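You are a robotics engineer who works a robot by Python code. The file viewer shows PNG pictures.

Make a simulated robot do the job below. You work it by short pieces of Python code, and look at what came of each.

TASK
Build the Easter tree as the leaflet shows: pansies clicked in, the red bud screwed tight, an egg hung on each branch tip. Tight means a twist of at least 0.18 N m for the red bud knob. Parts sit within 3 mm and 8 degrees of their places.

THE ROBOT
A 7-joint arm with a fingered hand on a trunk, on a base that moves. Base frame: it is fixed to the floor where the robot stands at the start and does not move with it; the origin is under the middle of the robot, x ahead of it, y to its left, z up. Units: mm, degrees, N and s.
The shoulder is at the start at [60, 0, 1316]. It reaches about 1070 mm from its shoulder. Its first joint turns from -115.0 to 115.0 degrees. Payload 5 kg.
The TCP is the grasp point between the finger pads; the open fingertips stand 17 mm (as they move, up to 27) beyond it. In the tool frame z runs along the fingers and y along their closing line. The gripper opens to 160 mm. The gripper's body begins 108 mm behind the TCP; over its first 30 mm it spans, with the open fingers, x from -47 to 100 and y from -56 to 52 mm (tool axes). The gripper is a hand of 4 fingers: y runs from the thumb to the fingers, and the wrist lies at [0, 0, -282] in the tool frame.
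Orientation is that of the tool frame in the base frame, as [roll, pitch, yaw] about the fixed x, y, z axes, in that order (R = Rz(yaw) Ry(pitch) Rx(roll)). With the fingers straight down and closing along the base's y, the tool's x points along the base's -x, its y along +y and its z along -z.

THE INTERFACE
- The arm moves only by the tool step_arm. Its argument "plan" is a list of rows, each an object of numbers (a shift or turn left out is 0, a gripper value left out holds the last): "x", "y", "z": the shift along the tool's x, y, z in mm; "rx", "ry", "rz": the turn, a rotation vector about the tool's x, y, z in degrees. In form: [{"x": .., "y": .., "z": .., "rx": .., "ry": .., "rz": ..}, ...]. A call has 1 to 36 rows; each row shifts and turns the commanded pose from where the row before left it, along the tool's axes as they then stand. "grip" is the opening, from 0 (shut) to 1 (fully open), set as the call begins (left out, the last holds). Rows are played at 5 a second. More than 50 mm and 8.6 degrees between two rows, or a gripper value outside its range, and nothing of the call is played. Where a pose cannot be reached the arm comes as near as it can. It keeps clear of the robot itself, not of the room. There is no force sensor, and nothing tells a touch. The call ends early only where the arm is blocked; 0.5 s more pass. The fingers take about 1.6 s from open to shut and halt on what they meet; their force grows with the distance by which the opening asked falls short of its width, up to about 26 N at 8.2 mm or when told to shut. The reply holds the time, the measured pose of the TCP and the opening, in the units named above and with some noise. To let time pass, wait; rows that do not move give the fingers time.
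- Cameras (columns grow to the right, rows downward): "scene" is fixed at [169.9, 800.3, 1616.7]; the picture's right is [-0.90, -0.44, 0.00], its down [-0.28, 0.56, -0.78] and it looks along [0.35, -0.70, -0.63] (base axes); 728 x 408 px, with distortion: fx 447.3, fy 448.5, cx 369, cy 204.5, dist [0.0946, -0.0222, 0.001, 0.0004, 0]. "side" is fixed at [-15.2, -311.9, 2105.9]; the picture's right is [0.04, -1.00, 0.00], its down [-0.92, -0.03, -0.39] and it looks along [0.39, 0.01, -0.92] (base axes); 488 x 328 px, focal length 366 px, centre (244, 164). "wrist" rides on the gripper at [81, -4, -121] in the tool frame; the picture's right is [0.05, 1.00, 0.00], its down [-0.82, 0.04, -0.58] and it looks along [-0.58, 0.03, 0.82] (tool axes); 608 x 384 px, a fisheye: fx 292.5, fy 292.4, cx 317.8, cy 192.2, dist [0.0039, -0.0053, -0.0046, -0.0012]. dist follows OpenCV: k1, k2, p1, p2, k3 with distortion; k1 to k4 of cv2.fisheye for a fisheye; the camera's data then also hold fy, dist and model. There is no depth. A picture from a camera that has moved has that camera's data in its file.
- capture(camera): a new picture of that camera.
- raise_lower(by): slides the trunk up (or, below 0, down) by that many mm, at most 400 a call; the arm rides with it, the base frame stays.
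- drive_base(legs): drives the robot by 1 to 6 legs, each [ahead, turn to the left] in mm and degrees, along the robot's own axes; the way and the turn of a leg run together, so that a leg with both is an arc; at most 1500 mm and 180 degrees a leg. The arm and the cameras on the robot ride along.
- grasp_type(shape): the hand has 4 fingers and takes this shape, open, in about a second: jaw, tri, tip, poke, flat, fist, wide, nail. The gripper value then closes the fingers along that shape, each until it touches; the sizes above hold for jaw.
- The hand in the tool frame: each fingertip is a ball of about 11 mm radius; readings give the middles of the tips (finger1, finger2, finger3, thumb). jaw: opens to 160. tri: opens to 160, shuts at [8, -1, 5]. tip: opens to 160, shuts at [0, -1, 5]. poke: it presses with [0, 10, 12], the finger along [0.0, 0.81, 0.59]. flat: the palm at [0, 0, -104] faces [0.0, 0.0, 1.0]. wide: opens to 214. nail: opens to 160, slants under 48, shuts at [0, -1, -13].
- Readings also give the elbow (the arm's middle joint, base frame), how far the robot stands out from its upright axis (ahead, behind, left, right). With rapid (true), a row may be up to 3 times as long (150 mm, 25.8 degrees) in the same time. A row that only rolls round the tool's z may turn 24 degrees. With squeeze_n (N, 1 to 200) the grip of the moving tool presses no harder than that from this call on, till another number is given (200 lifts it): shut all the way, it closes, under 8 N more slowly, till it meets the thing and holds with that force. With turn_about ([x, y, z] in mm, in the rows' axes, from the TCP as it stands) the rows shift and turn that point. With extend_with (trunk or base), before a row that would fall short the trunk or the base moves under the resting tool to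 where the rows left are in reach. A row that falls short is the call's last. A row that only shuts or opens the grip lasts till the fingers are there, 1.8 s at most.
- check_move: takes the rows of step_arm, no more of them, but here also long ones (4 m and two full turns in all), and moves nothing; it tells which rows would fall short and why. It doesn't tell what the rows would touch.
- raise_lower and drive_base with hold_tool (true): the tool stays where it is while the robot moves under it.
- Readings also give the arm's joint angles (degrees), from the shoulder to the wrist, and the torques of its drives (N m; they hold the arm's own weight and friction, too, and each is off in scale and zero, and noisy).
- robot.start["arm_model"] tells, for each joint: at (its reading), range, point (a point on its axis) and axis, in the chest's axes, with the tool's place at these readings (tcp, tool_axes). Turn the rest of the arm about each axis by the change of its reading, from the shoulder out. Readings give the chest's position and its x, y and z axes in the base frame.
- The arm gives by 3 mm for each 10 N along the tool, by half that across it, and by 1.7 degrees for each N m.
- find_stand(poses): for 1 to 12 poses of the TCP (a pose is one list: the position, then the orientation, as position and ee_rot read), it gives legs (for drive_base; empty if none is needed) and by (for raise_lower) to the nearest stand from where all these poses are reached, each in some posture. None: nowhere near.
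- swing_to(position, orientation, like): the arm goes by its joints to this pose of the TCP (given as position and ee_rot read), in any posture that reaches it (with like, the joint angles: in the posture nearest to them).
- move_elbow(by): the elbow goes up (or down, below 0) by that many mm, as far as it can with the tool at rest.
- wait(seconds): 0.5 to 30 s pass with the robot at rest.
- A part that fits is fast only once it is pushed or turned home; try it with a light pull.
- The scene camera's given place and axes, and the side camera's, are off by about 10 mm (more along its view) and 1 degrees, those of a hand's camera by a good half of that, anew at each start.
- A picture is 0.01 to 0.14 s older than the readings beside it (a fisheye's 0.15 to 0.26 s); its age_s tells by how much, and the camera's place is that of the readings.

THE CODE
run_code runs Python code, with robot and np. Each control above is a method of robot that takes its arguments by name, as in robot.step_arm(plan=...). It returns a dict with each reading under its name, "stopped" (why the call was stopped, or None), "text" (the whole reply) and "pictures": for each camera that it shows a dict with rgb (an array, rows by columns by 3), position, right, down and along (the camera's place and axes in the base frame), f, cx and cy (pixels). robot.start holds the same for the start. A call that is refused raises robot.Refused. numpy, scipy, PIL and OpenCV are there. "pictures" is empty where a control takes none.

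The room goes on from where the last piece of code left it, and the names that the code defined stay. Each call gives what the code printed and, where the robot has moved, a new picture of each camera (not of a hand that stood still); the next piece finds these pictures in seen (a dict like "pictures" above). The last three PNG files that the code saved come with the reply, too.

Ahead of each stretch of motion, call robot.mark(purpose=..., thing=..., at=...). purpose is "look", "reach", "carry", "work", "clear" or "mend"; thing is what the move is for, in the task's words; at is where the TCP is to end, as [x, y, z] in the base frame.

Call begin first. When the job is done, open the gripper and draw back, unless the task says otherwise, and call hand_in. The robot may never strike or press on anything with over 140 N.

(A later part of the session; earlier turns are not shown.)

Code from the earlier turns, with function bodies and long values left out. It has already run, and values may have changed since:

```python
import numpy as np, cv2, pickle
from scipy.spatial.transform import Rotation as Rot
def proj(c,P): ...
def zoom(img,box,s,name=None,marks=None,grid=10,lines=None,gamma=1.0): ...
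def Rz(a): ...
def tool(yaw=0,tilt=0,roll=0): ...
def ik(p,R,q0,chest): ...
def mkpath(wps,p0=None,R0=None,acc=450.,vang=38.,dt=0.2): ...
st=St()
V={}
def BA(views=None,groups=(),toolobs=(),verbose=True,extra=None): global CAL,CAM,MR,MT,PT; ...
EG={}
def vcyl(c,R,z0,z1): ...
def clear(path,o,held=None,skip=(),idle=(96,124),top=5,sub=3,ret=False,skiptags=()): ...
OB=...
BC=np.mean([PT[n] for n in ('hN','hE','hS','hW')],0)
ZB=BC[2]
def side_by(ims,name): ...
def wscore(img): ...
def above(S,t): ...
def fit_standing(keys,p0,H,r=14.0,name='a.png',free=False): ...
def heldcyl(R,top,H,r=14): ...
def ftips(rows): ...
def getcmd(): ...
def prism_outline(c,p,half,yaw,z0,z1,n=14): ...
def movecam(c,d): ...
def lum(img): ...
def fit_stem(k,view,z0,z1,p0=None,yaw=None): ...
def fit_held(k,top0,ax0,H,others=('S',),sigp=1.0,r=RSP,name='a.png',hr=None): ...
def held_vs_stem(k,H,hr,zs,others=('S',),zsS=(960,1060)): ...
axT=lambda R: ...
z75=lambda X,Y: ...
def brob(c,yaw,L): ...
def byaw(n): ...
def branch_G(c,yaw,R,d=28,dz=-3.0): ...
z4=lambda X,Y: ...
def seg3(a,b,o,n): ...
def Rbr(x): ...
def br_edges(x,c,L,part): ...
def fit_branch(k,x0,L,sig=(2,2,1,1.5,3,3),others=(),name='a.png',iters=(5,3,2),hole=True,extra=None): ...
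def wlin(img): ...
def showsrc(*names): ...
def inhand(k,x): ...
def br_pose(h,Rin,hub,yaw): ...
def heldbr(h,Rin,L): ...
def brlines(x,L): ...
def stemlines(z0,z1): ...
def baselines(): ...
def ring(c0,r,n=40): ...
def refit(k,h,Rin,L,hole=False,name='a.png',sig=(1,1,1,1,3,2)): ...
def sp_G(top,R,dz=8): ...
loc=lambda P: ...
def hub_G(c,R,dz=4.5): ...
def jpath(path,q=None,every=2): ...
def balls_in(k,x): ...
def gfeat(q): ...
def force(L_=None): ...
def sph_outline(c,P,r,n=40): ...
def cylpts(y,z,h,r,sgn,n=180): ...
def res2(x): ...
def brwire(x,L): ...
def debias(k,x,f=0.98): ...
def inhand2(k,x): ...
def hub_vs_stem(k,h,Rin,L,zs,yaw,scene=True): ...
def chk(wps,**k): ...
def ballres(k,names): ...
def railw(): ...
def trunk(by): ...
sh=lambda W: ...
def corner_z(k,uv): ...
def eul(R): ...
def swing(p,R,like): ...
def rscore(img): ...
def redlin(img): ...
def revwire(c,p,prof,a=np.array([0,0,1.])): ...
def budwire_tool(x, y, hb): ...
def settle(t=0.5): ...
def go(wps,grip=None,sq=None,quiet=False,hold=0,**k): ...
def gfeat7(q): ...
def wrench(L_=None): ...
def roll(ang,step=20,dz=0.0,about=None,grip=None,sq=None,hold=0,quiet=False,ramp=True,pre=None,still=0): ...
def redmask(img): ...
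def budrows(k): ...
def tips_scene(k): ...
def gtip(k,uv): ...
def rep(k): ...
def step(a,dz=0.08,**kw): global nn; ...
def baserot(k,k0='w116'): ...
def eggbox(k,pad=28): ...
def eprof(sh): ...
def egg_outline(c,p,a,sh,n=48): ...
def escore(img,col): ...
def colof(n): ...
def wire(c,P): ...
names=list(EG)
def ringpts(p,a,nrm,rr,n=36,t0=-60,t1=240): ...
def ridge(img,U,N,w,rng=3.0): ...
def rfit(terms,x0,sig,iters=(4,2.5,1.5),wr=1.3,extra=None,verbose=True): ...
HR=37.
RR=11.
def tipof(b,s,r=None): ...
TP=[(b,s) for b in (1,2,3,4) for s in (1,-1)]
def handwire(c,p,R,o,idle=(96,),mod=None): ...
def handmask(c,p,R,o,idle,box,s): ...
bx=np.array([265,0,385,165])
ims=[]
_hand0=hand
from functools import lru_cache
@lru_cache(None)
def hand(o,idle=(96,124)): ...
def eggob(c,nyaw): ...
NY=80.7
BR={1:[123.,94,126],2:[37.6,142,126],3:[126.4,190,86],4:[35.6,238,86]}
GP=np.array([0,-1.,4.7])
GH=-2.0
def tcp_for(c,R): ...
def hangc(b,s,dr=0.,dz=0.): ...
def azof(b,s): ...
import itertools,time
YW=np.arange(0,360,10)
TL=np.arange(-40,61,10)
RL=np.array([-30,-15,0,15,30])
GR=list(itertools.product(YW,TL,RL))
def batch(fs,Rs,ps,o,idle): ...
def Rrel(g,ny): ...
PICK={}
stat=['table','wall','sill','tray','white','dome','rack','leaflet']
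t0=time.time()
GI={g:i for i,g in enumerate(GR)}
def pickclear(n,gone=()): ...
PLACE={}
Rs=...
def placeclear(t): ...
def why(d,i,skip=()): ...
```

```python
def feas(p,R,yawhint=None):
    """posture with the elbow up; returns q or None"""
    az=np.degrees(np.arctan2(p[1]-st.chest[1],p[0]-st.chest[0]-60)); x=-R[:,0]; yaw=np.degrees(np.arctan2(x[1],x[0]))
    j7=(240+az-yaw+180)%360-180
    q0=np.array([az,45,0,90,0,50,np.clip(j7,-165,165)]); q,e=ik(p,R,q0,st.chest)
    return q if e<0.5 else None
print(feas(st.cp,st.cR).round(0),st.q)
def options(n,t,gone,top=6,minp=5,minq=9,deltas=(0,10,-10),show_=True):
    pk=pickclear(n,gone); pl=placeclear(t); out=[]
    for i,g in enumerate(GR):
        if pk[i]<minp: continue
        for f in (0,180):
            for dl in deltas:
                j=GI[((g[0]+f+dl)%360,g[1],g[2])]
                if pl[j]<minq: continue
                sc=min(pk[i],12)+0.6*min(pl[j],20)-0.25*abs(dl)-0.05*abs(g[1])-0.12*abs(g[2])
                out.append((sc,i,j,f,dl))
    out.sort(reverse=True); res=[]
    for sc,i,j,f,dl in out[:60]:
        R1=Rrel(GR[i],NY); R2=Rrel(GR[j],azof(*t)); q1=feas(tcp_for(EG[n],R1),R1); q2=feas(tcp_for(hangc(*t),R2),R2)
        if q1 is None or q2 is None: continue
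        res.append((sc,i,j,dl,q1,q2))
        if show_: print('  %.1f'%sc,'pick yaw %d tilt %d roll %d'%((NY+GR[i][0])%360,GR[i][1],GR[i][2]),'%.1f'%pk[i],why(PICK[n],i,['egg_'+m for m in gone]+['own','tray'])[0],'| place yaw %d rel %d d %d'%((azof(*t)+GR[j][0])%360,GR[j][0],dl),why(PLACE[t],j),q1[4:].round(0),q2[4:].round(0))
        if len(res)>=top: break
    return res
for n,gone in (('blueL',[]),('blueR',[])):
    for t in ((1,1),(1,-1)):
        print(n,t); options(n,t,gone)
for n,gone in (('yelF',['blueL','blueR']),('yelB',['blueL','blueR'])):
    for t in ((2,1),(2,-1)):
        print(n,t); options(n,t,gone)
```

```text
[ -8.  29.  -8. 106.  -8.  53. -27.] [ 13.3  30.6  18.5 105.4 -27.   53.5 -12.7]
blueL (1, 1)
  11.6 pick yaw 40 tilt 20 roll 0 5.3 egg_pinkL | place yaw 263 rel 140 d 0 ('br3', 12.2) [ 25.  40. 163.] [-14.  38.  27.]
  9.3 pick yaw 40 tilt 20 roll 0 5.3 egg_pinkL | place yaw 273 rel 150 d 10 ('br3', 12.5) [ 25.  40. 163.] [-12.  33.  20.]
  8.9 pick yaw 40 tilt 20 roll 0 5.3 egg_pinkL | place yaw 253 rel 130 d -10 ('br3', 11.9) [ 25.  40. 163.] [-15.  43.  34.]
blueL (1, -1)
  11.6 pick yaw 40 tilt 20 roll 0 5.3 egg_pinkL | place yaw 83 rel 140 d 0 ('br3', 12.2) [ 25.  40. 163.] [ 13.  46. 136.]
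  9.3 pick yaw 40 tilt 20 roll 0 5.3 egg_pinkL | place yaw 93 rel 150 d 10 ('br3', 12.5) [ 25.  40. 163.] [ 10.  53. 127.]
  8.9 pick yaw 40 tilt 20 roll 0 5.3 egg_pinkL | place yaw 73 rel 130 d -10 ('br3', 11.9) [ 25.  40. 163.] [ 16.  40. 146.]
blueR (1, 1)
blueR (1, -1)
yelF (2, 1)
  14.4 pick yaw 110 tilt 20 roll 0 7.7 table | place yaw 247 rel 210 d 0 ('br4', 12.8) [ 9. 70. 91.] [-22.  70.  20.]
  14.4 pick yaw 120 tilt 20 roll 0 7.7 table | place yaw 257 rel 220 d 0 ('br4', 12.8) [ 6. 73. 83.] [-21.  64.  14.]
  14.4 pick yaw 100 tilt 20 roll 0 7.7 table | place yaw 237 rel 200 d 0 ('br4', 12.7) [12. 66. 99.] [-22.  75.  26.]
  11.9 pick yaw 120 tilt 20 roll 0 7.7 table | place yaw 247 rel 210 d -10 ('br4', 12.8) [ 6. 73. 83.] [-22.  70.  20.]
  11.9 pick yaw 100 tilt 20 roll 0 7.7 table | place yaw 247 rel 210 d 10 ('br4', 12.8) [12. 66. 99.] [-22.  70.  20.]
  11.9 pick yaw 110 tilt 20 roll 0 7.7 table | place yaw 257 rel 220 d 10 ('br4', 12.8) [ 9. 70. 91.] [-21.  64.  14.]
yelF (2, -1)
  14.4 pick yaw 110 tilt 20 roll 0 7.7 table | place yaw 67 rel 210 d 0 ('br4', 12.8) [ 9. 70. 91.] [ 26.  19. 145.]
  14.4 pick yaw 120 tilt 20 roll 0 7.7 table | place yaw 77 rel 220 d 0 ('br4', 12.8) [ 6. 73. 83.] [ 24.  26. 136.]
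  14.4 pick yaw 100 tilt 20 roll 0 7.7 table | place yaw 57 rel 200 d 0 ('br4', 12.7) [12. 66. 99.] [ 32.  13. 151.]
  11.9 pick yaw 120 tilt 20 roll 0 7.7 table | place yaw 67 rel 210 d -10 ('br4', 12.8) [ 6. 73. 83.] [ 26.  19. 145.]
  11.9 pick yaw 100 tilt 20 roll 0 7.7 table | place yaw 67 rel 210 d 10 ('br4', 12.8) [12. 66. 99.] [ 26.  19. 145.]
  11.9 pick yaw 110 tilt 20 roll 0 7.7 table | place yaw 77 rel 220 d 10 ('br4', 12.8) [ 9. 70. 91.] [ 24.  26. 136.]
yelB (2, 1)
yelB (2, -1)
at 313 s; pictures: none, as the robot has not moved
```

```python
def table_(arr,roll,off):
    print('tilt\\yaw '+' '.join('%3d'%((off+y)%360) for y in YW))
    for tl in TL[1:]:
        print('%4d     '%tl+' '.join(('%3d'%arr[GI[(y,tl,roll)]] if arr[GI[(y,tl,roll)]]>=2 else '  .') for y in YW))
for n,gone in (('blueL',[]),('blueR',['blueL']),('yelB',['blueL','blueR'])):
    for rl in (0,15,-15):
        print(n,'roll',rl); table_(pickclear(n,gone),rl,int(NY))
print(np.round(tool(0,0,15)@[0,1,0],2))
```

```text
.   .   .   .   .   .   .   .   .   .   .   .   .   .   .   .   .   .   .   .   .   .   .   .   .   .   .   .   .   .   .   .
   0       .   .   .   .   .   .   .   .   .   .   .   .   .   .   .   .   .   .   .   .   .   .   .   .   .   .   .   .   .   .   .   .   .   .   .   .
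  10       .   .   .   .   .   .   .   .   .   .   .   .   .   .   .   .   .   .   .   .   .   .   .   .   .   .   .   .   .   .   .   .   .   .   .   .
  20       .   .   .   .   .   .   .   .   .   .   .   .   .   .   .   .   .   .   .   .   .   .   .   .   .   .   .   .   .   .   .   .   .   .   .   .
  30       .   .   .   .   .   .   .   .   .   .   .   .   .   .   .   .   .   .   .   .   .   .   .   .   .   .   .   .   .   .   .   .   .   .   .   .
  40       .   .   .   .   .   .   .   .   .   .   .   .   .   .   .   .   .   .   .   .   .   .   .   .   .   .   .   .   .   .   .   .   .   .   .   .
  50       .   .   .   .   .   .   .   .   .   .   .   .   .   .   .   .   .   .   .   .   .   .   .   .   .   .   .   .   .   .   .   .   .   .   .   .
  60       .   .   .   .   .   .   .   .   .   .   .   .   .   .   .   .   .   .   .   .   .   .   .   .   .   .   .   .   .   .   .   .   .   .   .   .
blueR roll -15
tilt\yaw  80  90 100 110 120 130 140 150 160 170 180 190 200 210 220 230 240 250 260 270 280 290 300 310 320 330 340 350   0  10  20  30  40  50  60  70
 -30       .   .   .   .   .   .   .   .   .   .   .   .   .   .   .   .   .   .   .   .   .   .   .   .   .   .   .   .   .   .   .   .   .   .   .   .
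 -20       .   .   .   .   .   .   .   .   .   .   .   .   .   .   .   .   .   .   .   .   .   .   .   .   .   .   .   .   .   .   .   .   .   .   .   .
 -10       .   .   .   .   .   .   .   .   .   .   .   .   .   .   .   .   .   .   .   .   .   .   .   .   .   .   .   .   .   .   .   .   .   .   .   .
   0       .   .   .   .   .   .   .   .   .   .   .   .   .   .   .   .   .   .   .   .   .   .   .   .   .   .   .   .   .   .   .   .   .   .   .   .
  10       .   .   .   .   .   .   .   .   .   .   .   .   .   .   .   .   .   .   .   .   .   .   .   .   .   .   .   .   .   .   .   .   .   .   .   .
  20       .   .   .   .   .   .   .   .   .   .   .   .   .   .   .   .   .   .   .   .   .   .   .   .   .   .   .   .   .   .   .   .   .   .   .   .
  30       .   .   .   .   .   .   .   .   .   .   .   .   .   .   .   .   .   .   .   .   .   .   .   .   .   .   .   .   .   .   .   .   .   .   .   .
  40       .   .   .   .   .   .   .   .   .   .   .   .   .   .   .   .   .   .   .   .   .   .   .   .   .   .   .   .   .   .   .   .   .   .   .   .
  50       .   .   .   .   .   .   .   .   .   .   .   .   .   .   .   .   .   .   .   .   .   .   .   .   .   .   .   .   .   .   .   .   .   .   .   .
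  60       .   .   .   .   .   .   .   .   .   .   .   .   .   .   .   .   .   .   .   .   .   .   .   .   .   .   .   .   .   .   .   .   .   .   .   .
yelB roll 0
tilt\yaw  80  90 100 110 120 130 140 150 160 170 180 190 200 210 220 230 240 250 260 270 280 290 300 310 320 330 340 350   0  10  20  30  40  50  60  70
 -30       .   .   .   .   .   .   .   .   .   .   .   .   .   .   .   .   .   .   .   .   .   .   .   .   .   .   .   .   .   .   .   .   .   .   .   .
 -20       .   .   .   .   5   .   .   .   .   .   .   .   .   .   .   .   .   .   .   .   .   .   .   .   .   .   .   .   .   .   .   .   .   .   .   .
 -10       .   .   .   .   .   .   .   .   .   .   .   .   .   .   .   .   .   .   .   .   .   .   .   .   .   .   .   .   .   .   .   .   .   .   .   .
   0       .   .   .   .   .   .   .   .   .   .   .   .   .   .   .   .   .   .   .   .   .   .   .   .   .   .   .   .   .   .   .   .   .   .   .   .
  10       .   .   .   .   .   .   .   .   .   .   .   .   .   .   .   .   .   .   .   .   .   .   .   .   .   .   .   .   .   .   .   .   .   .   .   .
  20       .   .   .   .   .   .   .   .   .   .   .   .   .   .   .   .   .   .   .   .   .   .   .   .   .   .   .   .   .   .   .   .   .   .   .   .
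  30       .   .   .   .   .   .   .   .   .   .   .   .   .   .   .   .   .   .   .   .   .   .   .   .   .   .   .   .   .   .   .   .   .   .   .   .
  40       .   .   .   .   .   .   .   .   .   .   .   .   .   .   .   .   .   .   .   .   .   .   .   .   .   .   .   .   .   .   .   .   .   .   .   .
  50       .   .   .   .   .   .   .   .   .   .   .   .   .   .   .   .   .   .   .   .   .   .   .   .   .   .   .   .   .   .   .   .   .   .   .   .
  60       .   .   .   .   .   .   .   .   .   .   .   .   .   .   .   .   .   .   .   .   .   .   .   .   .   .   .   .   .   .   .   .   .   .   .   .
yelB roll 15
tilt\yaw  80  90 100 110 120 130 140 150 160 170 180 190 200 210 220 230 240 250 260 270 280 290 300 310 320 330 340 350   0  10  20  30  40  50  60  70
 -30       .   .   .   .   .   .   .   .   .   .   .   .   .   .   .   .   .   .   .   .   .   .   .   .   .   .   .   .   .   .   .   .   .   .   .   .
 -20       .   .   .   .   .   .   .   .   .   .   .   .   .   .   .   .   .   .   .   .   .   .   .   .   .   .   .   .   .   .   .   .   .   .   .   .
 -10       .   .   .   .   .   .   .   .   .   .   .   .   .   .   .   .   .   .   .   .   .   .   .   .   .   .   .   .   .   .   .   .   .   .   .   .
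   0       .   .   .   .   .   .   .   .   .   .   .   .   .   .   .   .   .   .   .   .   .   .   .   .   .   .   .   .   .   .   .   .   .   .   .   .
  10       .   .   .   .   .   .   .   .   .   .   .   .   .   .   .   .   .   .   .   .   .   .   .   .   .   .   .   .   .   .   .   .   .   .   .   .
  20       .   .   .   .   .   .   .   .   .   .   .   .   .   .   .   .   .   .   .   .   .   .   .   .   .   .   .   .   .   .   .   .   .   .   .   .
  30       .   .   .   .   .   .   .   .   .   .   .   .   .   .   .   .   .   .   .   .   .   .   .   .   .   .   .   .   .   .   .   .   .   .   .   .
  40       .   .   .   .   .   .   .   .   .   .   .   .   .   .   .   .   .   .   .   .   .   .   .   .   .   .   .   .   .   .   .   .   .   .   .   .
  50       .   .   .   .   .   .   .   .   .   .   .   .   .   .   .   .   .   .   .   .   .   .   .   .   .   .   .   .   .   .   .   .   .   .   .   .
  60       .   .   .   .   .   .   .   .   .   .   .   .   .   .   .   .   .   .   .   .   .   .   .   .   .   .   .   .   .   .   .   .   .   .   .   .
yelB roll -15
tilt\yaw  80  90 100 110 120 130 140 150 160 170 180 190 200 210 220 230 240 250 260 270 280 290 300 310 320 330 340 350   0  10  20  30  40  50  60  70
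 -30       .   .   .   .   .   .   .   .   .   .   .   .   .   .   .   .   .   .   .   .   .   .   .   .   .   .   .   .   .   .   .   .   .   .   .   .
 -20       .   .   .   .   .   .   .   .   .   .   .   .   .   .   .   .   .   .   .   .   .   .   .   .   .   .   .   .   .   .   .   .   .   .   .   .
 -10       .   .   .   .   .   .   .   .   .   .   .   .   .   .   .   .   .   .   .   .   .   .   .   .   .   .   .   .   .   .   .   .   .   .   .   .
   0       .   .   .   .   .   .   .   .   .   .   .   .   .   .   .   .   .   .   .   .   .   .   .   .   .   .   .   .   .   .   .   .   .   .   .   .
  10       .   .   .   .   .   .   .   .   .   .   .   .   .   .   .   .   .   .   .   .   .   .   .   .   .   .   .   .   .   .   .   .   .   .   .   .
  20       .   .   .   .   .   .   .   .   .   .   .   .   .   .   .   .   .   .   .   .   .   .   .   .   .   .   .   .   .   .   .   .   .   .   .   .
  30       .   .   .   .   .   .   .   .   .   .   .   .   .   .   .   .   .   .   .   .   .   .   .   .   .   .   .   .   .   .   .   .   .   .   .   .
  40       .   .   .   .   .   .   .   .   .   .   .   .   .   .   .   .   .   .   .   .   .   .   .   .   .   .   .   .   .   .   .   .   .   .   .   .
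  50       .   .   .   .   .   .   .   .   .   .   .   .   .   .   .   .   .   .   .   .   .   .   .   .   .   .   .   .   .   .   .   .   .   .   .   .
  60       .   .   .   .   .   .   .   .   .   .   .   .   .   .   .   .   .   .   .   .   .   .   .   .   .   .   .   .   .   .   .   .   .   .   .   .
[0.   0.97 0.26]
at 313 s; pictures: none, as the robot has not moved
```

```python
for t in ((1,1),(1,-1),(2,1),(2,-1)):
    for rl in (0,15):
        print(t,'roll',rl,'(yaw relative to the branch, +80 to compare)'); table_(placeclear(t),rl,80)
```

```text
.   .   .   .   .   .   .   .   .   .   .   .   .   .   .   .   .   .   .   .   .   .   .   .   .   .   .   .
  10       .   .   .   .   .   .   .   .   .   .   .   .   .   .   .   .   .   .   .   .   .   .   .   .   .   .   .   .   .   .   .   .   .   .   .   .
  20       .   .   .   .   .   .   .   .   .   .   .   .   8  15  15   .   .   .   .   .   .   .   .   .   .   .   .   .   .   .   .   .   .   .   .   .
  30       .   .   .   .   .   .   .   .   .   .   .   .  13  17  13   .   .   .   .   .   .   .   .   .   .   .   2   .   .   .   .   .   .   .   .   .
  40       .   .   .   .   .   .   .   .   .   .   .   5  16  20  11   .   .   .   .   .   .   .   .   .   .   .   .   .   .   .   .   .   .   .   .   .
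  50       .   .   .   .   .   .   .   .   .   .   .   9  19  22  10   .   .   .   .   .   .   .   .   .   .   .   .   .   .   .   .   .   .   .   .   .
  60       .   .   .   .   .   .   .   .   .   .   .   3  19  23   9   .   .   .   .   .   .   .   .   .   .   .   .   .   .   .   .   .   .   .   .   .
(2, 1) roll 0 (yaw relative to the branch, +80 to compare)
tilt\yaw  80  90 100 110 120 130 140 150 160 170 180 190 200 210 220 230 240 250 260 270 280 290 300 310 320 330 340 350   0  10  20  30  40  50  60  70
 -30       .   2   .   .   .   .   .   .   .   .   .   .   .   .   .   .   .   .   .   .   .   .   .   .   .   .   .   .   .   .   .   .   .   .   .   .
 -20       .   .   .   .   .   .   .   .   .   .   .   .   .   .   .   .   .   .   .   .   .   .   .   .   .   .   .   .   .   .   .   .   .   .   .   .
 -10       .   .   .   .   .   .   .   .   .   .   .   .   .   .   .   .   .   .   .   .   .   .   .   .   .   .   .   .   .   .   .   .   .   .   .   .
   0       .   .   .   .   .   .   .   .   .   .   .   .   .   .   .   .   .   .   .   .   .   .   .   .   .   .   .   .   .   .   .   .   .   .   .   .
  10       .   .   .   .   .   .   .   .   .   .   .   .   .   .   .   .   .   .   .   .   .   .   .   .   .   .   .   .   .   .   .   .   .   .   .   .
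  20       .   .   .   .   .   .   .   .   .   .   .   .   .   .   .   .   3  12  12  12  12  12  12  11   8   2   .   .   .   .   .   .   .   .   .   .
  30       .   .   .   .   .   .   .   .   .   .   .   .   .   .   .   .   .   .   .  12  18  17  20  15  11   7   .   .   .   .   .   .   .   .   .   .
  40       .   .   .   .   .   .   .   .   .   .   .   .   .   .   .   .   .   .   .   .  18  17  20  18  14  10   5   .   .   .   .   .   .   .   .   .
  50       .   .   .   .   .   .   .   .   .   .   .   .   .   .   .   .   .   .   .   .   4  17  20  20  17  14  10   4   .   .   .   .   .   .   .   .
  60       .   .   .   .   .   .   .   .   .   .   .   .   .   .   .   .   .   .   .   .   .  18  20  21  19  16  13   9   4   .   .   .   .   .   .   .
(2, 1) roll 15 (yaw relative to the branch, +80 to compare)
tilt\yaw  80  90 100 110 120 130 140 150 160 170 180 190 200 210 220 230 240 250 260 270 280 290 300 310 320 330 340 350   0  10  20  30  40  50  60  70
 -30       .   .   .   .  10  17  13   .   .   .   .   .   .   .   .   .   .   .   .   .   .   .   .   .   .   .   .   .   .   .   .   .   .   .   .   .
 -20       .   .   .   .  12  13   8   .   .   .   .   .   .   .   .   .   .   .   .   .   .   .   .   .   .   .   .   .   .   .   .   .   .   .   .   .
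 -10       .   .   .   .   .   .   .   .   .   .   .   .   .   .   .   .   .   .   .   .   .   .   .   .   .   .   .   .   .   .   .   .   .   .   .   .
   0       .   .   .   .   .   .   .   .   .   .   .   .   .   .   .   .   .   .   .   .   .   .   .   .   .   .   .   .   .   .   .   .   .   .   .   .
  10       .   .   .   .   .   .   .   .   .   .   .   .   .   .   .   .   .   .   .   .   .   .   .   .   .   .   .   .   .   .   .   .   .   .   .   .
  20       .   .   .   .   .   .   .   .   .   .   .   .   .   .   3  12  17  19  19  19  19  16  12   7   2   .   .   .   .   .   .   .   .   .   .   .
  30       .   .   .   .   .   .   .   .   .   .   .   .   .   .   .   .   .  24  27  21  20  22  23  20  16  10   2   .   .   .   .   .   .   .   .   .
  40       .   .   .   .   .   .   .   .   .   .   .   .   .   .   .   .   .   .  23  19  18  21  24  21  18  13   6   .   .   .   .   .   .   .   .   .
  50       .   .   .   .   .   .   .   .   .   .   .   .   .   .   .   .   .   .   .  18  17  21  24  22  19  15  10   3   .   .   .   .   .   .   .   .
  60       .   .   .   .   .   .   .   .   .   .   .   .   .   .   .   .   .   .   .  17  17  20  24  22  20  17  13   8   .   .   .   .   .   .   .   .
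(2, -1) roll 0 (yaw relative to the branch, +80 to compare)
tilt\yaw  80  90 100 110 120 130 140 150 160 170 180 190 200 210 220 230 240 250 260 270 280 290 300 310 320 330 340 350   0  10  20  30  40  50  60  70
 -30       .   2   .   .   .   .   .   .   .   .   .   .   .   .   .   .   .   .   .   .   .   .   .   .   .   .   .   .   .   .   .   .   .   .   .   .
 -20       .   .   .   .   .   .   .   .   .   .   .   .   .   .   .   .   .   .   .   .   .   .   .   .   .   .   .   .   .   .   .   .   .   .   .   .
 -10       .   .   .   .   .   .   .   .   .   .   .   .   .   .   .   .   .   .   .   .   .   .   .   .   .   .   .   .   .   .   .   .   .   .   .   .
   0       .   .   .   .   .   .   .   .   .   .   .   .   .   .   .   .   .   .   .   .   .   .   .   .   .   .   .   .   .   .   .   .   .   .   .   .
  10       .   .   .   .   .   .   .   .   .   .   .   .   .   .   .   .   .   .   .   .   .   .   .   .   .   .   .   .   .   .   .   .   .   .   .   .
  20       .   .   .   .   .   .   .   .   .   .   .   .   4   7  11  11  11  12  12  12  12  12  12  11   8   2   .   .   .   .   .   .   .   .   .   .
  30       .   .   .   .   .   .   .   .   .   .   .   .   7  13  22  23  25  26  26  25  24  23  20  15  11   7   .   .   .   .   .   .   .   .   .   .
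  40       .   .   .   .   .   .   .   .   .   .   .   .  10  18  23  25  26  28  27  26  25  24  22  18  14  10   5   .   .   .   .   .   .   .   .   .
  50       .   .   .   .   .   .   .   .   .   .   .   .  11  22  25  26  28  29  29  28  27  26  23  20  17  14  10   4   .   .   .   .   .   .   .   .
  60       .   .   .   .   .   .   .   .   .   .   .   .  11  24  26  28  29  30  29  28  28  26  24  21  19  16  13   9   4   .   .   .   .   .   .   .
(2, -1) roll 15 (yaw relative to the branch, +80 to compare)
tilt\yaw  80  90 100 110 120 130 140 150 160 170 180 190 200 210 220 230 240 250 260 270 280 290 300 310 320 330 340 350   0  10  20  30  40  50  60  70
 -30       8  12  16  20  21  17  13   .   .   .   .   .   .   .   .   .   .   .   .   .   .   .   .   .   .   .   .   .   .   .   .   .   .   .   .   4
 -20       .   6  11  16  16  13   8   .   .   .   .   .   .   .   .   .   .   .   .   .   .   .   .   .   .   .   .   .   .   .   .   .   .   .   .   .
 -10       .   .   .   .   .   .   .   .   .   .   .   .   .   .   .   .   .   .   .   .   .   .   .   .   .   .   .   .   .   .   .   .   .   .   .   .
   0       .   .   .   .   .   .   .   .   .   .   .   .   .   .   .   .   .   .   .   .   .   .   .   .   .   .   .   .   .   .   .   .   .   .   .   .
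  10       .   .   .   .   .   .   .   .   .   .   .   .   .   .   .   .   .   .   .   .   .   .   .   .   .   .   .   .   .   .   .   .   .   .   .   .
  20       .   .   .   .   .   .   .   .   .   .   .   .   8  10  13  15  17  19  19  19  19  16  12   7   2   .   .   .   .   .   .   .   .   .   .   .
  30       .   .   .   .   .   .   .   .   .   .   .   .  13  17  21  24  25  26  27  28  26  24  23  20  16  10   2   .   .   .   .   .   .   .   .   .
  40       .   .   .   .   .   .   .   .   .   .   .   5  16  20  23  25  26  27  28  29  28  27  24  21  18  13   6   .   .   .   .   .   .   .   .   .
  50       .   .   .   .   .   .   .   .   .   .   .  12  19  22  25  26  27  28  29  30  29  27  24  22  19  15  10   3   .   .   .   .   .   .   .   .
  60       .   .   .   .   .   .   .   .   .   .   .  14  21  23  26  27  28  29  30  31  28  26  24  22  20  17  13   8   .   .   .   .   .   .   .   .
at 313 s; pictures: none, as the robot has not moved
```

```python
RG=np.array([Rrel(g,0) for g in GR]); GA=np.array(GR,float)
def options2(n,t,gone,top=4,minp=3.5,minq=7,show_=True):
    pk=pickclear(n,gone); pl=placeclear(t); I=np.where(pk>=minp)[0]; J=np.where(pl>=minq)[0]
    if not len(I): return []
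    M=np.einsum('jab,icb->ijac',RG[J],RG[I])      # egg frame at the place
    an=np.degrees(np.arccos(np.clip(np.abs(M[...,0,0]),0,1))); av=np.degrees(np.arccos(np.clip(M[...,2,2],-1,1)))
    sc=np.minimum(pk[I],11)[:,None]+0.5*np.minimum(pl[J],18)[None]-0.008*an**2-0.008*av**2-0.1*np.abs(GA[I,2])[:,None]-0.02*np.abs(GA[I,1])[:,None]
    sc[(an>24)|(av>24)]=-99; res=[]; cache={}
    for o in np.argsort(-sc.ravel())[:400]:
        a,b=np.unravel_index(o,sc.shape); i,j=I[a],J[b]
        if sc[a,b]<-50: break
        if any(Rot.from_matrix(RG[i].T@RG[r[1]]).magnitude()<0.45 and Rot.from_matrix(RG[j].T@RG[r[2]]).magnitude()<0.6 for r in res): continue
        R1=Rrel(GR[i],NY); R2=Rrel(GR[j],azof(*t))
        if ('p',i) not in cache: cache['p',i]=feas(tcp_for(EG[n],R1),R1)
        if ('q',j) not in cache: cache['q',j]=feas(tcp_for(hangc(*t),R2),R2)
        q1,q2=cache['p',i],cache['q',j]
        if q1 is None or q2 is None: continue
        res.append((sc[a,b],i,j,q1,q2))
        if show_: print('  %.1f'%sc[a,b],'pick (%d,%d,%d)'%((NY+GR[i][0])%360,GR[i][1],GR[i][2]),'%.1f'%pk[i],why(PICK[n],i,['egg_'+m for m in gone]+['own','tray'])[0],'| place (%d,%d,%d) rel %d'%((azof(*t)+GR[j][0])%360,GR[j][1],GR[j][2],GR[j][0]),why(PLACE[t],j),'n %.0f v %.0f'%(an[a,b],av[a,b]),q1[4:].round(0),q2[4:].round(0))
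        if len(res)>=top: break
    return res
for n,gone in (('blueL',[]),('blueR',['blueL']),('blueR',['blueL','yelB','yelF'])):
    for t in ((1,1),(1,-1)):
        print(n,t,gone); options2(n,t,gone,top=3)
for n,gone in (('yelF',['blueL']),('yelB',['blueL']),('yelB',['blueL','blueR','yelF'])):
    for t in ((2,1),(2,-1)):
        print(n,t,gone); options2(n,t,gone,top=3)
```

```text
blueL (1, 1) []
  12.6 pick (40,20,0) 5.3 egg_pinkL | place (263,30,0) rel 140 ('pans', 21.7) n 8 v 10 [ 25.  40. 163.] [-21.  49.  31.]
blueL (1, -1) []
  12.6 pick (40,20,0) 5.3 egg_pinkL | place (83,30,0) rel 140 ('pans', 21.7) n 8 v 10 [ 25.  40. 163.] [ 15.  53. 127.]
blueR (1, 1) ['blueL']
  4.2 pick (190,0,0) 5.4 white | place (253,20,0) rel 130 ('br3', 11.9) n 22 v 20 [14. 50. 21.] [-15.  43.  34.]
blueR (1, -1) ['blueL']
  4.2 pick (190,0,0) 5.4 white | place (73,20,0) rel 130 ('br3', 11.9) n 22 v 20 [14. 50. 21.] [ 16.  40. 146.]
blueR (1, 1) ['blueL', 'yelB', 'yelF']
  13.4 pick (210,10,0) 8.7 white | place (253,20,0) rel 130 ('br3', 11.9) n 6 v 10 [ 5. 62.  7.] [-15.  43.  34.]
  5.7 pick (220,20,0) 4.5 wall | place (293,30,-15) rel 170 ('br1', 16.7) n 24 v 17 [-2. 69.  4.] [-21.  51.   6.]
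blueR (1, -1) ['blueL', 'yelB', 'yelF']
  13.4 pick (210,10,0) 8.7 white | place (73,20,0) rel 130 ('br3', 11.9) n 6 v 10 [ 5. 62.  7.] [ 16.  40. 146.]
  5.7 pick (220,20,0) 4.5 wall | place (113,30,-15) rel 170 ('br1', 16.7) n 24 v 17 [-2. 69.  4.] [15. 58. 98.]
yelF (2, 1) ['blueL']
  15.1 pick (120,20,0) 7.7 table | place (257,30,0) rel 220 ('br2', 20.3) n 8 v 10 [ 6. 73. 83.] [-27.  75.  15.]
  13.0 pick (100,20,0) 7.7 table | place (217,20,15) rel 180 ('br4', 19.9) n 15 v 14 [12. 66. 99.] [-25.  70.  52.]
  10.2 pick (40,-20,0) 7.7 table | place (7,-20,-15) rel 330 ('br2', 13.6) n 17 v 14 [ 29.  63. 172.] [ -28.   91. -113.]
yelF (2, -1) ['blueL']
  15.1 pick (120,20,0) 7.7 table | place (77,30,0) rel 220 ('br2', 20.3) n 8 v 10 [ 6. 73. 83.] [ 26.  32. 123.]
  13.0 pick (100,20,0) 7.7 table | place (37,20,15) rel 180 ('br4', 19.9) n 15 v 14 [12. 66. 99.] [   2.   24. -172.]
  11.3 pick (40,-20,0) 7.7 table | place (177,-40,0) rel 320 ('br4', 18.2) n 15 v 20 [ 29.  63. 172.] [ 17. -61.  82.]
yelB (2, 1) ['blueL']
  9.1 pick (120,-20,0) 5.2 egg_blueR | place (87,-20,15) rel 50 ('br4', 13.8) n 11 v 14 [ 19.  25. 108.] [-23.  88. 172.]
  5.5 pick (120,-20,0) 5.2 egg_blueR | place (57,-40,-15) rel 20 ('hung1+1', 14.7) n 16 v 24 [ 19.  25. 108.] [ -38.   88. -149.]
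yelB (2, -1) ['blueL']
  10.3 pick (120,-20,0) 5.2 egg_blueR | place (257,-20,15) rel 40 ('br4', 16.0) n 10 v 14 [ 19.  25. 108.] [ 27.  -5. -41.]
yelB (2, 1) ['blueL', 'blueR', 'yelF']
  9.1 pick (120,-20,0) 5.2 egg_pinkF | place (87,-20,15) rel 50 ('br4', 13.8) n 11 v 14 [ 19.  25. 108.] [-23.  88. 172.]
  5.5 pick (120,-20,0) 5.2 egg_pinkF | place (57,-40,-15) rel 20 ('hung1+1', 14.7) n 16 v 24 [ 19.  25. 108.] [ -38.   88. -149.]
yelB (2, -1) ['blueL', 'blueR', 'yelF']
  10.3 pick (120,-20,0) 5.2 egg_pinkF | place (257,-20,15) rel 40 ('br4', 16.0) n 10 v 14 [ 19.  25. 108.] [ 27.  -5. -41.]
at 313 s; pictures: none, as the robot has not moved
```

```python
G4=['blueL','blueR','yelF','yelB']
for n,gone in (('pinkL',G4),('pinkF',G4)):
    for t in ((3,1),(3,-1)):
        print(n,t); options2(n,t,gone,top=4)
for n,gone in (('purpF',G4+['pinkL','pinkF']),('purpB',G4+['pinkL','pinkF'])):
    for t in ((4,1),(4,-1)):
        print(n,t); options2(n,t,gone,top=4)
for k in ('wall','sill'): 
    print(k,[ (p,OB[k](np.array([p],float)).round(0)) for p in ([780,-300,950],[800,-300,900],[780,-300,1000],[800,-300,1100],[800,-100,950],[800,-100,1100],[850,100,1100])])
```

```text
pinkL (3, 1)
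  15.3 pick (310,10,0) 8.7 table | place (346,20,0) rel 220 ('br3', 17.4) n 12 v 10 [ 16.  25. -79.] [  9.  -0. -68.]
  15.1 pick (40,-20,0) 7.7 table | place (86,-30,0) rel 320 ('br3', 20.3) n 8 v 10 [ 35.  81. 172.] [ 13.  56. 172.]
  9.3 pick (330,20,0) 7.7 table | place (16,40,0) rel 250 ('br3', 11.0) n 7 v 20 [  22.    1. -100.] [  21.  -46. -116.]
  8.8 pick (10,0,0) 8.7 egg_purpB | place (76,-10,0) rel 310 ('bud', 8.5) n 21 v 10 [  11.   43. -146.] [ 19.  45. 172.]
pinkL (3, -1)
  15.2 pick (310,10,0) 8.7 table | place (166,20,0) rel 220 ('wall', 17.3) n 12 v 10 [ 16.  25. -79.] [-12.  82.  68.]
  15.1 pick (40,-20,0) 7.7 table | place (266,-30,0) rel 320 ('br3', 20.3) n 8 v 10 [ 35.  81. 172.] [ 14.  57. -52.]
  8.8 pick (10,0,0) 8.7 egg_purpB | place (256,-10,0) rel 310 ('bud', 8.5) n 21 v 10 [  11.   43. -146.] [  7.  43. -22.]
  8.7 pick (340,10,0) 8.7 table | place (186,20,0) rel 240 ('br3', 8.5) n 20 v 10 [  19.   22. -116.] [-15.  81.  52.]
pinkF (3, 1)
  17.5 pick (110,10,0) 8.7 table | place (336,10,0) rel 210 ('br3', 19.3) n 0 v 0 [14. 58. 91.] [ -1.  18. -61.]
  16.3 pick (80,20,0) 7.7 table | place (306,20,0) rel 180 ('br3', 25.0) n 0 v 0 [ 16.  63. 110.] [-10.  20. -14.]
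  15.2 pick (250,10,0) 7.2 white | place (306,10,0) rel 180 ('br3', 23.7) n 10 v 0 [ 16.  36. -31.] [ -7.  26. -27.]
  15.1 pick (40,-20,0) 7.7 table | place (86,-30,0) rel 320 ('br3', 20.3) n 8 v 10 [ 23.  60. 172.] [ 13.  56. 172.]
pinkF (3, -1)
  17.5 pick (110,10,0) 8.7 table | place (156,10,0) rel 210 ('br3', 19.3) n 0 v 0 [14. 58. 91.] [-5. 62. 83.]
  16.3 pick (80,20,0) 7.7 table | place (126,20,0) rel 180 ('br3', 25.0) n 0 v 0 [ 16.  63. 110.] [ -2.  72. 102.]
  15.2 pick (250,10,0) 7.2 white | place (126,10,0) rel 180 ('br3', 23.7) n 10 v 0 [ 16.  36. -31.] [ -0.  57. 110.]
  15.1 pick (40,-20,0) 7.7 table | place (266,-30,0) rel 320 ('br3', 20.3) n 8 v 10 [ 23.  60. 172.] [ 14.  57. -52.]
purpF (4, 1)
  17.7 pick (270,0,0) 8.7 table | place (225,0,0) rel 190 ('br4', 21.8) n 0 v 0 [ 15.  33. -48.] [-8. 51. 32.]
  16.9 pick (270,0,0) 8.7 table | place (35,0,0) rel 0 ('bud', 18.3) n 10 v 0 [ 15.  33. -48.] [  -8.   51. -138.]
  16.7 pick (300,10,0) 8.7 table | place (245,10,0) rel 210 ('br4', 19.3) n 10 v 0 [ 18.  17. -69.] [-16.  61.  17.]
  16.3 pick (110,20,0) 7.7 table | place (245,20,0) rel 210 ('br4', 21.1) n 0 v 0 [ 9. 64. 97.] [-24.  72.  19.]
purpF (4, -1)
  17.7 pick (270,0,0) 8.7 table | place (45,0,0) rel 190 ('br4', 21.8) n 0 v 0 [ 15.  33. -48.] [  -1.   37. -156.]
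  16.9 pick (270,0,0) 8.7 table | place (215,0,0) rel 0 ('bud', 18.3) n 10 v 0 [ 15.  33. -48.] [ 0. 37. 33.]
  16.7 pick (300,10,0) 8.7 table | place (65,10,0) rel 210 ('br4', 19.3) n 10 v 0 [ 18.  17. -69.] [ 13.  34. 168.]
  16.3 pick (110,20,0) 7.7 table | place (65,20,0) rel 210 ('br4', 21.1) n 0 v 0 [ 9. 64. 97.] [ 24.  32. 152.]
purpB (4, 1)
  8.7 pick (340,10,0) 8.7 sill | place (275,20,0) rel 240 ('br4', 8.5) n 20 v 10 [  17.   36. -121.] [-22.  55.  -0.]
  8.6 pick (20,10,0) 7.2 table | place (355,0,0) rel 320 ('br4', 11.9) n 21 v 10 [  17.   43. -167.] [ -8.  51. -98.]
  8.0 pick (20,10,0) 7.2 table | place (165,20,15) rel 130 ('br4', 15.1) n 22 v 18 [  17.   43. -167.] [-28.  97.  79.]
purpB (4, -1)
  8.7 pick (340,10,0) 8.7 sill | place (95,20,0) rel 240 ('br4', 8.5) n 20 v 10 [  17.   36. -121.] [ 12.  49. 127.]
  8.6 pick (20,10,0) 7.2 table | place (175,0,0) rel 320 ('br4', 11.9) n 21 v 10 [  17.   43. -167.] [ 0. 37. 73.]
  8.0 pick (20,10,0) 7.2 table | place (345,20,15) rel 130 ('br4', 15.1) n 22 v 18 [  17.   43. -167.] [  28.   -1. -122.]
wall [([780, -300, 950], array([68.])), ([800, -300, 900], array([48.])), ([780, -300, 1000], array([68.])), ([800, -300, 1100], array([48.])), ([800, -100, 950], array([80.])), ([800, -100, 1100], array([80.])), ([850, 100, 1100], array([64.]))]
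sill [([780, -300, 950], array([55.])), ([800, -300, 900], array([53.])), ([780, -300, 1000], array([63.])), ([800, -300, 1100], array([135.])), ([800, -100, 950], array([75.])), ([800, -100, 1100], array([150.])), ([850, 100, 1100], array([276.]))]
at 313 s; pictures: none, as the robot has not moved
```

```python
OPN=48
def eggsph(c,E):   # spheres of a held egg with frame E (x: ring normal, z: axis)
    L=np.array([[0,0,-3.],[0,0,3],[0,0,11.5],[0,0,-8],[0,0,24]]); return c+L@E.T,np.array([18.3,17,12.5,16,4])
def eggobE(c,E):
    f=eggob(np.zeros(3),0); return lambda P:f((P-c)@E)
def mind(fs,poses,o,idle,bonus={}):
    C,Rr,T=hand(o,idle); P=np.concatenate([p+C@R.T for p,R in poses]); RR_=np.tile(Rr,len(poses)); out=[]
    for k,f in fs.items():
        d=f(P)-RR_; i=d.argmin(); out.append((d[i]+bonus.get(k,0),k,T[i%len(T)]))
    return out
def eggplan(x,n,t):
    R1=tool(*x[:3]); p1=tcp_for(EG[n],R1); a=np.array([x[3],x[4],1.]); az=azof(*t); u=Rz(az)[:,0]
    E1=Rz(NY); best=None
    E2=Rz(az)@Rot.from_rotvec(np.radians(x[5:8])).as_matrix()@Rz(x[11])
    R2=E2@E1.T@R1; ringc=tipof(*t,BR[t[0]][2]-11.5); c2=ringc-E2[:,2]*HR; p2=c2+E2@E1.T@(p1-EG[n])
    b=Rz(az)@np.array(x[8:11]); b/=np.linalg.norm(b)
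    return dict(R1=R1,p1=p1,a=a,R2=R2,p2=p2,E2=E2,c2=c2,u=u,b=b,ringc=ringc)
def evalplan(x,n,t,gone,hung,detail=False):
    g=eggplan(x,n,t); R1,p1,R2,p2,u,b=[g[k] for k in('R1','p1','R2','p2','u','b')]
    f1={k:OB[k] for k in ['table','wall','sill','tray','white','dome','rack']}
    for m in names:
        if m!=n and m not in gone and np.linalg.norm(EG[m]-EG[n])<175: f1[m]=OB['egg_'+m]
    bn={'tray':6,'own':4,'table':2,'white':1,'rack':1}
    o1=mind(dict(f1,own=OB['egg_'+n]),[(p1+s*g['a'],R1) for s in (0,12,25,40,60)],OPN,(124,),bn)
    o1+=mind(f1,[(p1+[0,0,s],R1) for s in (0,15,35)],34,(98,),bn)
    f2={k:OB[k] for k in ['wall','sill','base','br1','br2','br3','br4','bud']}; f2['pans']=vcyl(BC[:2],66,ZB,ZB+31); f2['stem']=vcyl(BC[:2],14,ZB,1080)
    for h in hung:
        if np.linalg.norm((hangc(*h)-g['c2'])[:2])<190: f2['hung%d%+d'%h]=eggob(hangc(*h),azof(*h))
    o2=mind(f2,[(p2+dr*u+[0,0,dz],R2) for dr,dz in ((25,0),(0,0),(0,-6))],34,(96,))
    p3=p2-[0,0,5.5]
    o2+=mind(f2,[(p3+s*b,R2) for s in (0,15,35,60)],OPN+4,(96,124))
    o3=mind({'own':eggob(hangc(*t),azof(*t))},[(p3+s*b,R2) for s in (0,8,16,26,38,52)],OPN+4,(110,))
    d1=np.array([o[0] for o in o1]); d2=np.array([o[0] for o in o2]); d3=o3[0][0]
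    an=np.degrees(np.arccos(min(1,abs(g['E2'][:,0]@u)))); av=np.degrees(np.arccos(min(1,g['E2'][2,2])))
    cost=np.sum(np.exp(-(d1-6)/2.5))+np.sum(np.exp(-(d2-10)/4))+0.5*np.exp(-(d3-3)/2.5)+(an/18)**2*0.5+(av/16)**2*0.5+(x[2]/15)**2*0.3+0.2*(x[3]**2+x[4]**2)
    if detail:
        fm=lambda o:[(round(float(v[0]),1),v[1],v[2]) for v in sorted(o)[:3]]
        print('   pick',fm(o1)); print('   place',fm(o2),'own',round(d3,1),'n %.0f v %.0f'%(an,av))
    return cost
def ypr(R):
    M=R@tool(0,0,0).T; a=Rot.from_matrix(M).as_euler('ZYX',degrees=True); return np.array([a[0]%360,-a[1],a[2]])
def cem(n,t,gone,hung,pick,place,it=14,N=40,seed=0,pen=None):
    rs=np.random.RandomState(seed); M=Rz(-azof(*t))@tool(*place)@tool(*pick).T@Rz(NY); fl=0 if M[0,0]>0 else 180
    dev=np.degrees(Rot.from_matrix(M@Rz(-fl)).as_rotvec()); R2=tool(*place); b=Rz(-azof(*t))@(-R2[:,2])+[0.7,0,0]
    m=np.r_[pick,0,0,dev,b/np.linalg.norm(b),fl].astype(float); s=np.r_[5,4,4,0.15,0.15,5,5,5,0.35,0.35,0.35,0]; best=(1e9,m)
    for k in range(it):
        X=m+s*rs.randn(N,12); X[0]=best[1]; c=np.array([evalplan(x,n,t,gone,hung)+(pen(x) if pen else 0) for x in X]); o=c.argsort()[:9]
        best=(c[o[0]],X[o[0]].copy()); m=X[o].mean(0); s=0.65*s+0.35*np.sqrt(((X[o]-m)**2).mean(0))*1.15
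    x=best[1]; g=eggplan(x,n,t); q1=feas(g['p1'],g['R1']); q2=feas(g['p2'],g['R2'])
    print(n,t,'cost %.2f'%best[0],'pick',x[:3].round(0),'appr',x[3:5].round(2),'place',ypr(g['R2']).round(0),'dev',x[5:8].round(0),'ret',(Rz(-azof(*t))@g['b']).round(2)); evalplan(x,n,t,gone,hung,True)
    print('   q',None if q1 is None else q1.round(0),None if q2 is None else q2.round(0))
    return x
t0=time.time(); PL={}
PL['blueL']=cem('blueL',(1,-1),[],[],(40,20,0),(83,30,0))
PL['yelB']=cem('yelB',(2,1),['blueL'],[(1,-1)],(120,-20,0),(87,-20,15))
PL['yelB2']=cem('yelB',(2,-1),['blueL'],[(1,-1)],(120,-20,0),(257,-20,15))
PL['yelF']=cem('yelF',(2,-1),['blueL','yelB'],[(1,-1),(2,1)],(120,20,0),(77,30,0))
PL['blueR']=cem('blueR',(1,1),['blueL','yelB','yelF'],[(1,-1),(2,1),(2,-1)],(210,10,0),(253,20,0))
print(time.time()-t0)
```

```text
blueL (1, -1) cost 3.32 pick [38. 14.  1.] appr [-0.22  0.06] place [88. 26.  0.] dev [8. 9. 7.] ret [ 0.84 -0.49  0.22]
   pick [(8.3, 'pinkL', 'fd'), (8.6, 'own', 'ttip'), (8.9, 'tray', 'ttip')]
   place [(18.7, 'br3', 'box2'), (18.7, 'br3', 'box2'), (19.3, 'pans', 'ftip')] own 7.9 n 11 v 11
   q [  31.   74.   10.   67.   -4.   40. -172.] [ 23.  64.   6.  81.  12.  54. 127.]
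yelB (2, 1) cost 8.04 pick [124. -21.   2.] appr [-0.1  -0.06] place [ 86. -34.  12.] dev [-4. 15.  1.] ret [0.91 0.24 0.33]
   pick [(5.2, 'purpB', 'tm'), (6.6, 'purpB', 'tm'), (6.8, 'blueR', 'idleP-30')]
   place [(15.4, 'br4', 'cam'), (15.6, 'br4', 'cam'), (17.2, 'br2', 'fd')] own 2.7 n 15 v 15
   q [  8.  76. -26.  72.  18.  25. 107.] [-35.  80. -39.  53. -15.  93. 172.]
yelB (2, -1) cost 8.06 pick [123. -20.   2.] appr [-0.2  -0.01] place [266. -34.  13.] dev [-3. 17.  1.] ret [ 0.93 -0.02  0.36]
   pick [(6.2, 'purpB', 'tm'), (6.7, 'blueR', 'fd'), (7.6, 'purpB', 'tm')]
   place [(14.4, 'br2', 'ftip'), (17.0, 'br2', 'fd'), (17.2, 'br4', 'cam')] own 1.6 n 17 v 17
   q [  9.  76. -25.  71.  18.  25. 107.] [ 57.  53.  31. 122.  33.  22. -70.]
yelF (2, -1) cost 1.42 pick [101.  23.   1.] appr [-0.13 -0.12] place [56. 25. -1.] dev [ 1.  2. -2.] ret [0.8  0.32 0.5 ]
   pick [(8.7, 'own', 'ttip'), (8.9, 'tray', 'ttip'), (9.0, 'tray', 'ttip')]
   place [(21.7, 'br2', 'td'), (23.8, 'br4', 'box2'), (23.8, 'br4', 'box2')] own 7.7 n 3 v 2
   q [ 29.  77. -10.  63.   9.  72.  97.] [ 48.  46.  27. 127.  36.  10. 145.]
blueR (1, 1) cost 3.19 pick [213.  16.   1.] appr [-0.09  0.08] place [256.  23.   4.] dev [3. 6. 1.] ret [ 0.91 -0.37 -0.18]
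   pick [(8.7, 'own', 'ttip'), (8.7, 'tray', 'ttip'), (8.9, 'tray', 'ttip')]
   place [(13.7, 'hung2+1', 'idle-30'), (15.7, 'br3', 'palm'), (17.0, 'pans', 'ftip')] own 5.1 n 7 v 7
   q [ 12.  84. -29.  52.   1.  67.   9.] [-40.  58. -19. 102. -16.  41.  36.]
36.005754709243774
at 313 s; pictures: none, as the robot has not moved
```

```python
H4=[(1,1),(1,-1),(2,1),(2,-1)]; H6=H4+[(3,1),(3,-1)]
t0=time.time()
PL['pinkF']=cem('pinkF',(3,1),G4,H4,(260,10,0),(306,10,0))
PL['pinkL']=cem('pinkL',(3,-1),G4+['pinkF'],H4+[(3,1)],(305,10,0),(166,20,0))
PL['pinkL2']=cem('pinkL',(3,1),G4+['pinkF'],H4+[(3,-1)],(300,5,0),(340,10,0))
PL['pinkF2']=cem('pinkF',(3,-1),G4,H4,(250,10,0),(126,10,0))
PL['purpF']=cem('purpF',(4,-1),G4+['pinkF','pinkL'],H6,(265,0,0),(215,0,0))
PL['purpB']=cem('purpB',(4,1),G4+['pinkF','pinkL','purpF'],H6+[(4,-1)],(335,10,0),(280,20,0))
PL['purpB2']=cem('purpB',(4,1),G4+['pinkF','pinkL','purpF'],H6+[(4,-1)],(25,5,0),(350,0,0))
PL['purpB3']=cem('purpB',(4,1),G4+['pinkF','pinkL','purpF'],H6+[(4,-1)],(130,-10,0),(85,-10,0))
print(time.time()-t0)
```

```text
pinkF (3, 1) cost 1.33 pick [253.  10.   1.] appr [-0.06  0.02] place [306.  11.  -1.] dev [2. 1. 8.] ret [0.99 0.04 0.1 ]
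   pick [(8.7, 'own', 'ttip'), (8.9, 'tray', 'ttip'), (9.5, 'tray', 'ttip')]
   place [(22.5, 'br3', 'td'), (23.3, 'br2', 'idle-30'), (23.3, 'br2', 'idle-30')] own 7.5 n 8 v 2
   q [ 12.  70. -24.  84.  17.  34. -33.] [-29.  38. -17. 117.  -9.  27. -25.]
pinkL (3, -1) cost 1.94 pick [308.  12.  -0.] appr [-0.1   0.03] place [159.  13.  -2.] dev [  1.   2. -15.] ret [0.43 0.25 0.87]
   pick [(8.7, 'own', 'ttip'), (9.4, 'tray', 'ftip'), (9.4, 'tray', 'ftip')]
   place [(16.9, 'br3', 'td'), (20.0, 'br3', 'ftip'), (24.0, 'wall', 'cam')] own 7.3 n 15 v 2
   q [  6.  67. -16.  87.  16.  22. -74.] [ 2. 53. -8. 83. -5. 67. 77.]
pinkL (3, 1) cost 1.78 pick [309.  14.   0.] appr [-0.1   0.06] place [342.  14.  -2.] dev [  1.   1. -14.] ret [0.71 0.63 0.31]
   pick [(8.7, 'own', 'ttip'), (9.4, 'tray', 'ttip'), (9.4, 'tray', 'ttip')]
   place [(16.6, 'br3', 'td'), (24.7, 'br3', 'tm'), (27.5, 'bud', 'palm')] own 7.4 n 14 v 2
   q [  5.  67. -16.  88.  17.  18. -74.] [-29.  35. -17. 123.  -1.  13. -61.]
pinkF (3, -1) cost 1.34 pick [252.  11.   1.] appr [-0.06  0.23] place [126.  12.  -1.] dev [2. 1. 9.] ret [ 0.89 -0.02  0.46]
   pick [(8.7, 'own', 'ttip'), (8.9, 'tray', 'idle30'), (9.5, 'tray', 'ttip')]
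   place [(22.5, 'br3', 'td'), (23.5, 'br2', 'idle-30'), (23.6, 'br2', 'idle-30')] own 7.5 n 9 v 2
   q [ 11.  70. -24.  84.  16.  34. -31.] [  6.  50.  -5.  88.   0.  59. 108.]
purpF (4, -1) cost 1.17 pick [269.  -7.   0.] appr [-0.19  0.05] place [219.  -8.  -1.] dev [-1.  1. -5.] ret [0.92 0.03 0.39]
   pick [(8.7, 'own', 'ttip'), (9.2, 'tray', 'ttip'), (9.7, 'tray', 'ftip')]
   place [(22.3, 'br4', 'td'), (25.1, 'hung3-1', 'idle30'), (25.2, 'hung3-1', 'idle30')] own 7.5 n 5 v 1
   q [ 19.  66.  -8.  86.  17.  39. -54.] [  5.  28.  -2. 122.  10.  30.  21.]
purpB (4, 1) cost 2.78 pick [336.  26.   2.] appr [-0.36 -0.03] place [272.  19.   2.] dev [  5.  -3. -19.] ret [0.33 0.65 0.69]
   pick [(8.4, 'tray', 'ttip'), (8.6, 'tray', 'ttip'), (8.7, 'own', 'ttip')]
   place [(13.9, 'br4', 'td'), (19.9, 'br4', 'tm'), (19.9, 'br3', 'td')] own 6.6 n 20 v 6
   q [  27.   68.    3.   85.   24.    1. -117.] [-29.  46. -19.  92. -22.  54.   4.]
purpB (4, 1) cost 3.50 pick [30. 11.  0.] appr [-0.18  0.09] place [ 6. -0. -1.] dev [ 6. 10. 21.] ret [ 0.85 -0.44  0.29]
   pick [(7.9, 'tray', 'idle30'), (8.7, 'own', 'ttip'), (9.3, 'tray', 'ttip')]
   place [(12.4, 'br4', 'td'), (17.9, 'bud', 'palm'), (18.3, 'bud', 'palm')] own 7.9 n 23 v 11
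   q [  27.   75.   -2.   63.    7.   44. -172.] [ -11.   42.   -7.   94.   -9.   52. -107.]
purpB (4, 1) cost 3.21 pick [123. -26.   5.] appr [-0.25  0.49] place [ 74. -29.  10.] dev [ 2.  6. -6.] ret [0.88 0.14 0.45]
   pick [(6.8, 'tray', 'ttip'), (6.9, 'tray', 'idle-30'), (8.7, 'own', 'ttip')]
   place [(17.2, 'br3', 'idle30'), (17.7, 'br3', 'idle30'), (19.3, 'hung3+1', 'idle30')] own 3.3 n 8 v 6
   q [ -4.  77. -31.  76.  15.  21. 123.] [-36.  67. -41.  66. -13.  95. 172.]
58.22324061393738
at 313 s; pictures: none, as the robot has not moved
```

```python
FAR=['eggs2','stand','rods','blue2','leaflet2','blue','leaflet']
def dposes(poses,o,idle,held=None,skip=()):
    C,Rr,T=hand(o,idle)
    if held is not None: C=np.r_[C,held[0]]; Rr=np.r_[Rr,held[1]]
    P=np.concatenate([p+C@R.T for p,R in poses]); RR_=np.tile(Rr,len(poses)); d=np.full(len(poses),1e3)
    pc=np.array([p-110*R[:,2] for p,R in poses]); K=len(Rr)
    for k,f in OB.items():
        if k in skip or k in FAR: continue
        near=np.where(f(pc)<290)[0]
        if not len(near): continue
        Q=P.reshape(len(poses),K,3)[near].reshape(-1,3); dd=(f(Q).reshape(len(near),K)-Rr).min(1); d[near]=np.minimum(d[near],dd)
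    return d
def plan_path(P0,A0,P1,A1,vias,fr,o,idle=(96,124),held=None,skip=(),want=28,it=12,N=30,seed=0,sp=35):
    rs=np.random.RandomState(seed); A0=np.array(A0,float); A1=np.array(A1,float); m=np.r_[np.ravel(vias),fr].astype(float); nv=len(fr); s=np.r_[np.full(3*nv,float(sp)),np.full(nv,0.1)]
    def unpack(x):
        Ps=np.r_[[P0],x[:3*nv].reshape(nv,3),[P1]]; F=np.r_[0,np.maximum.accumulate(np.clip(x[3*nv:],0,1)),1]; return Ps,A0+F[:,None]*(A1-A0)
    de=dposes([(np.array(P0),tool(*A0)),(np.array(P1),tool(*A1))],o,idle,held,skip)
    def cost(x,detail=False):
        Ps,As=unpack(x); poses=[]; T=0; cum=[]; L0=0
        for i in range(nv+1):
            L=np.linalg.norm(Ps[i+1]-Ps[i]); an=np.linalg.norm(As[i+1]-As[i]); T+=np.hypot(L/220,an/45); n=max(2,int(max(L/28,an/12)))
            Ra,Rb=tool(*As[i]),tool(*As[i+1]); w=Rot.from_matrix(Ra.T@Rb).as_rotvec()
            if an>170: return 1e3
            for f in (np.arange(n)+0.5)/n: poses.append((Ps[i]+f*(Ps[i+1]-Ps[i]),Ra@Rot.from_rotvec(f*w).as_matrix())); cum.append(L0+f*L)
            L0+=L
        d=dposes(poses,o,idle,held,skip); cum=np.array(cum)
        w_=np.minimum(want,np.minimum(de[0]+0.3*cum,de[1]+0.3*(L0-cum)))
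        if detail: print('T %.1f L %.0f'%(T,L0),d.round(0))
        return T+0.02*np.sum(np.maximum(w_-d,0)**2)
    best=(cost(m),m.copy())
    for k in range(it):
        X=m+s*rs.randn(N,len(m)); X[0]=best[1]; c=np.array([cost(x) for x in X]); oo=c.argsort()[:7]
        best=(c[oo[0]],X[oo[0]].copy()); m=X[oo].mean(0); s=0.6*s+0.4*X[oo].std(0)*1.2
    cost(best[1],True); Ps,As=unpack(best[1]); print(Ps.round(0).tolist(),As.round(0).tolist()); return Ps,As
def fullchk(wps,o,idle=(96,124),held=None,skip=(),vang=40,**k):
    path=mkpath(wps,vang=vang,**k); clear(path,o,held=held,skip=skip,idle=idle,top=5,sub=2); print(len(path)-1,'rows',chk(wps,vang=vang,**k)); return path
print(ypr(st.cR))
PL['yelF']=cem('yelF',(2,-1),[],[],(118,20,0),(76,27,0),pen=lambda x:0.01*max(0,117-x[0])**2)
PL['blueL']=cem('blueL',(1,-1),['yelF'],[(2,-1)],(38,14,1),(88,26,0))
PL['yelB']=cem('yelB',(2,1),['blueL','yelF'],[(1,-1),(2,-1)],(123,-20,2),(86,-34,12),it=18)
```

```text
[280.  -0.   0.]
yelF (2, -1) cost 1.63 pick [115.  23.   1.] appr [0.06 0.11] place [69. 25.  0.] dev [-1.  2. -4.] ret [0.73 0.52 0.44]
   pick [(8.7, 'own', 'ttip'), (9.1, 'tray', 'ttip'), (9.1, 'tray', 'ttip')]
   place [(19.4, 'br2', 'td'), (23.3, 'br4', 'box2'), (23.3, 'br4', 'box2')] own 7.1 n 4 v 2
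   q [ 26.  80. -13.  58.   5.  78.  85.] [ 41.  46.  20. 122.  28.  23. 137.]
blueL (1, -1) cost 4.22 pick [38. 16.  1.] appr [-0.22  0.1 ] place [106.  26.  -4.] dev [ 9.  7. 23.] ret [ 0.69 -0.44  0.58]
   pick [(8.1, 'pinkL', 'fd'), (8.3, 'own', 'ttip'), (8.6, 'purpB', 'tm')]
   place [(17.3, 'hung2-1', 'idle-30'), (19.9, 'br3', 'box2'), (19.9, 'br3', 'box2')] own 6.7 n 24 v 11
   q [  32.   74.   12.   68.   -5.   38. -172.] [ 21.  66.   4.  77.   9.  61. 112.]
yelB (2, 1) cost 7.01 pick [123. -19.   0.] appr [-0.15 -0.01] place [ 79. -40.   8.] dev [-9. 20. -5.] ret [0.94 0.27 0.21]
   pick [(6.1, 'purpB', 'tm'), (7.3, 'purpB', 'tm'), (7.3, 'blueR', 'idleP-30')]
   place [(15.3, 'br4', 'cam'), (15.5, 'br4', 'cam'), (18.0, 'br2', 'fd')] own 5.6 n 20 v 22
   q [ 11.  75. -23.  71.  19.  26. 104.] [-39.  87. -52.  48.  -8. 100. 172.]
at 313 s; pictures: none, as the robot has not moved
```

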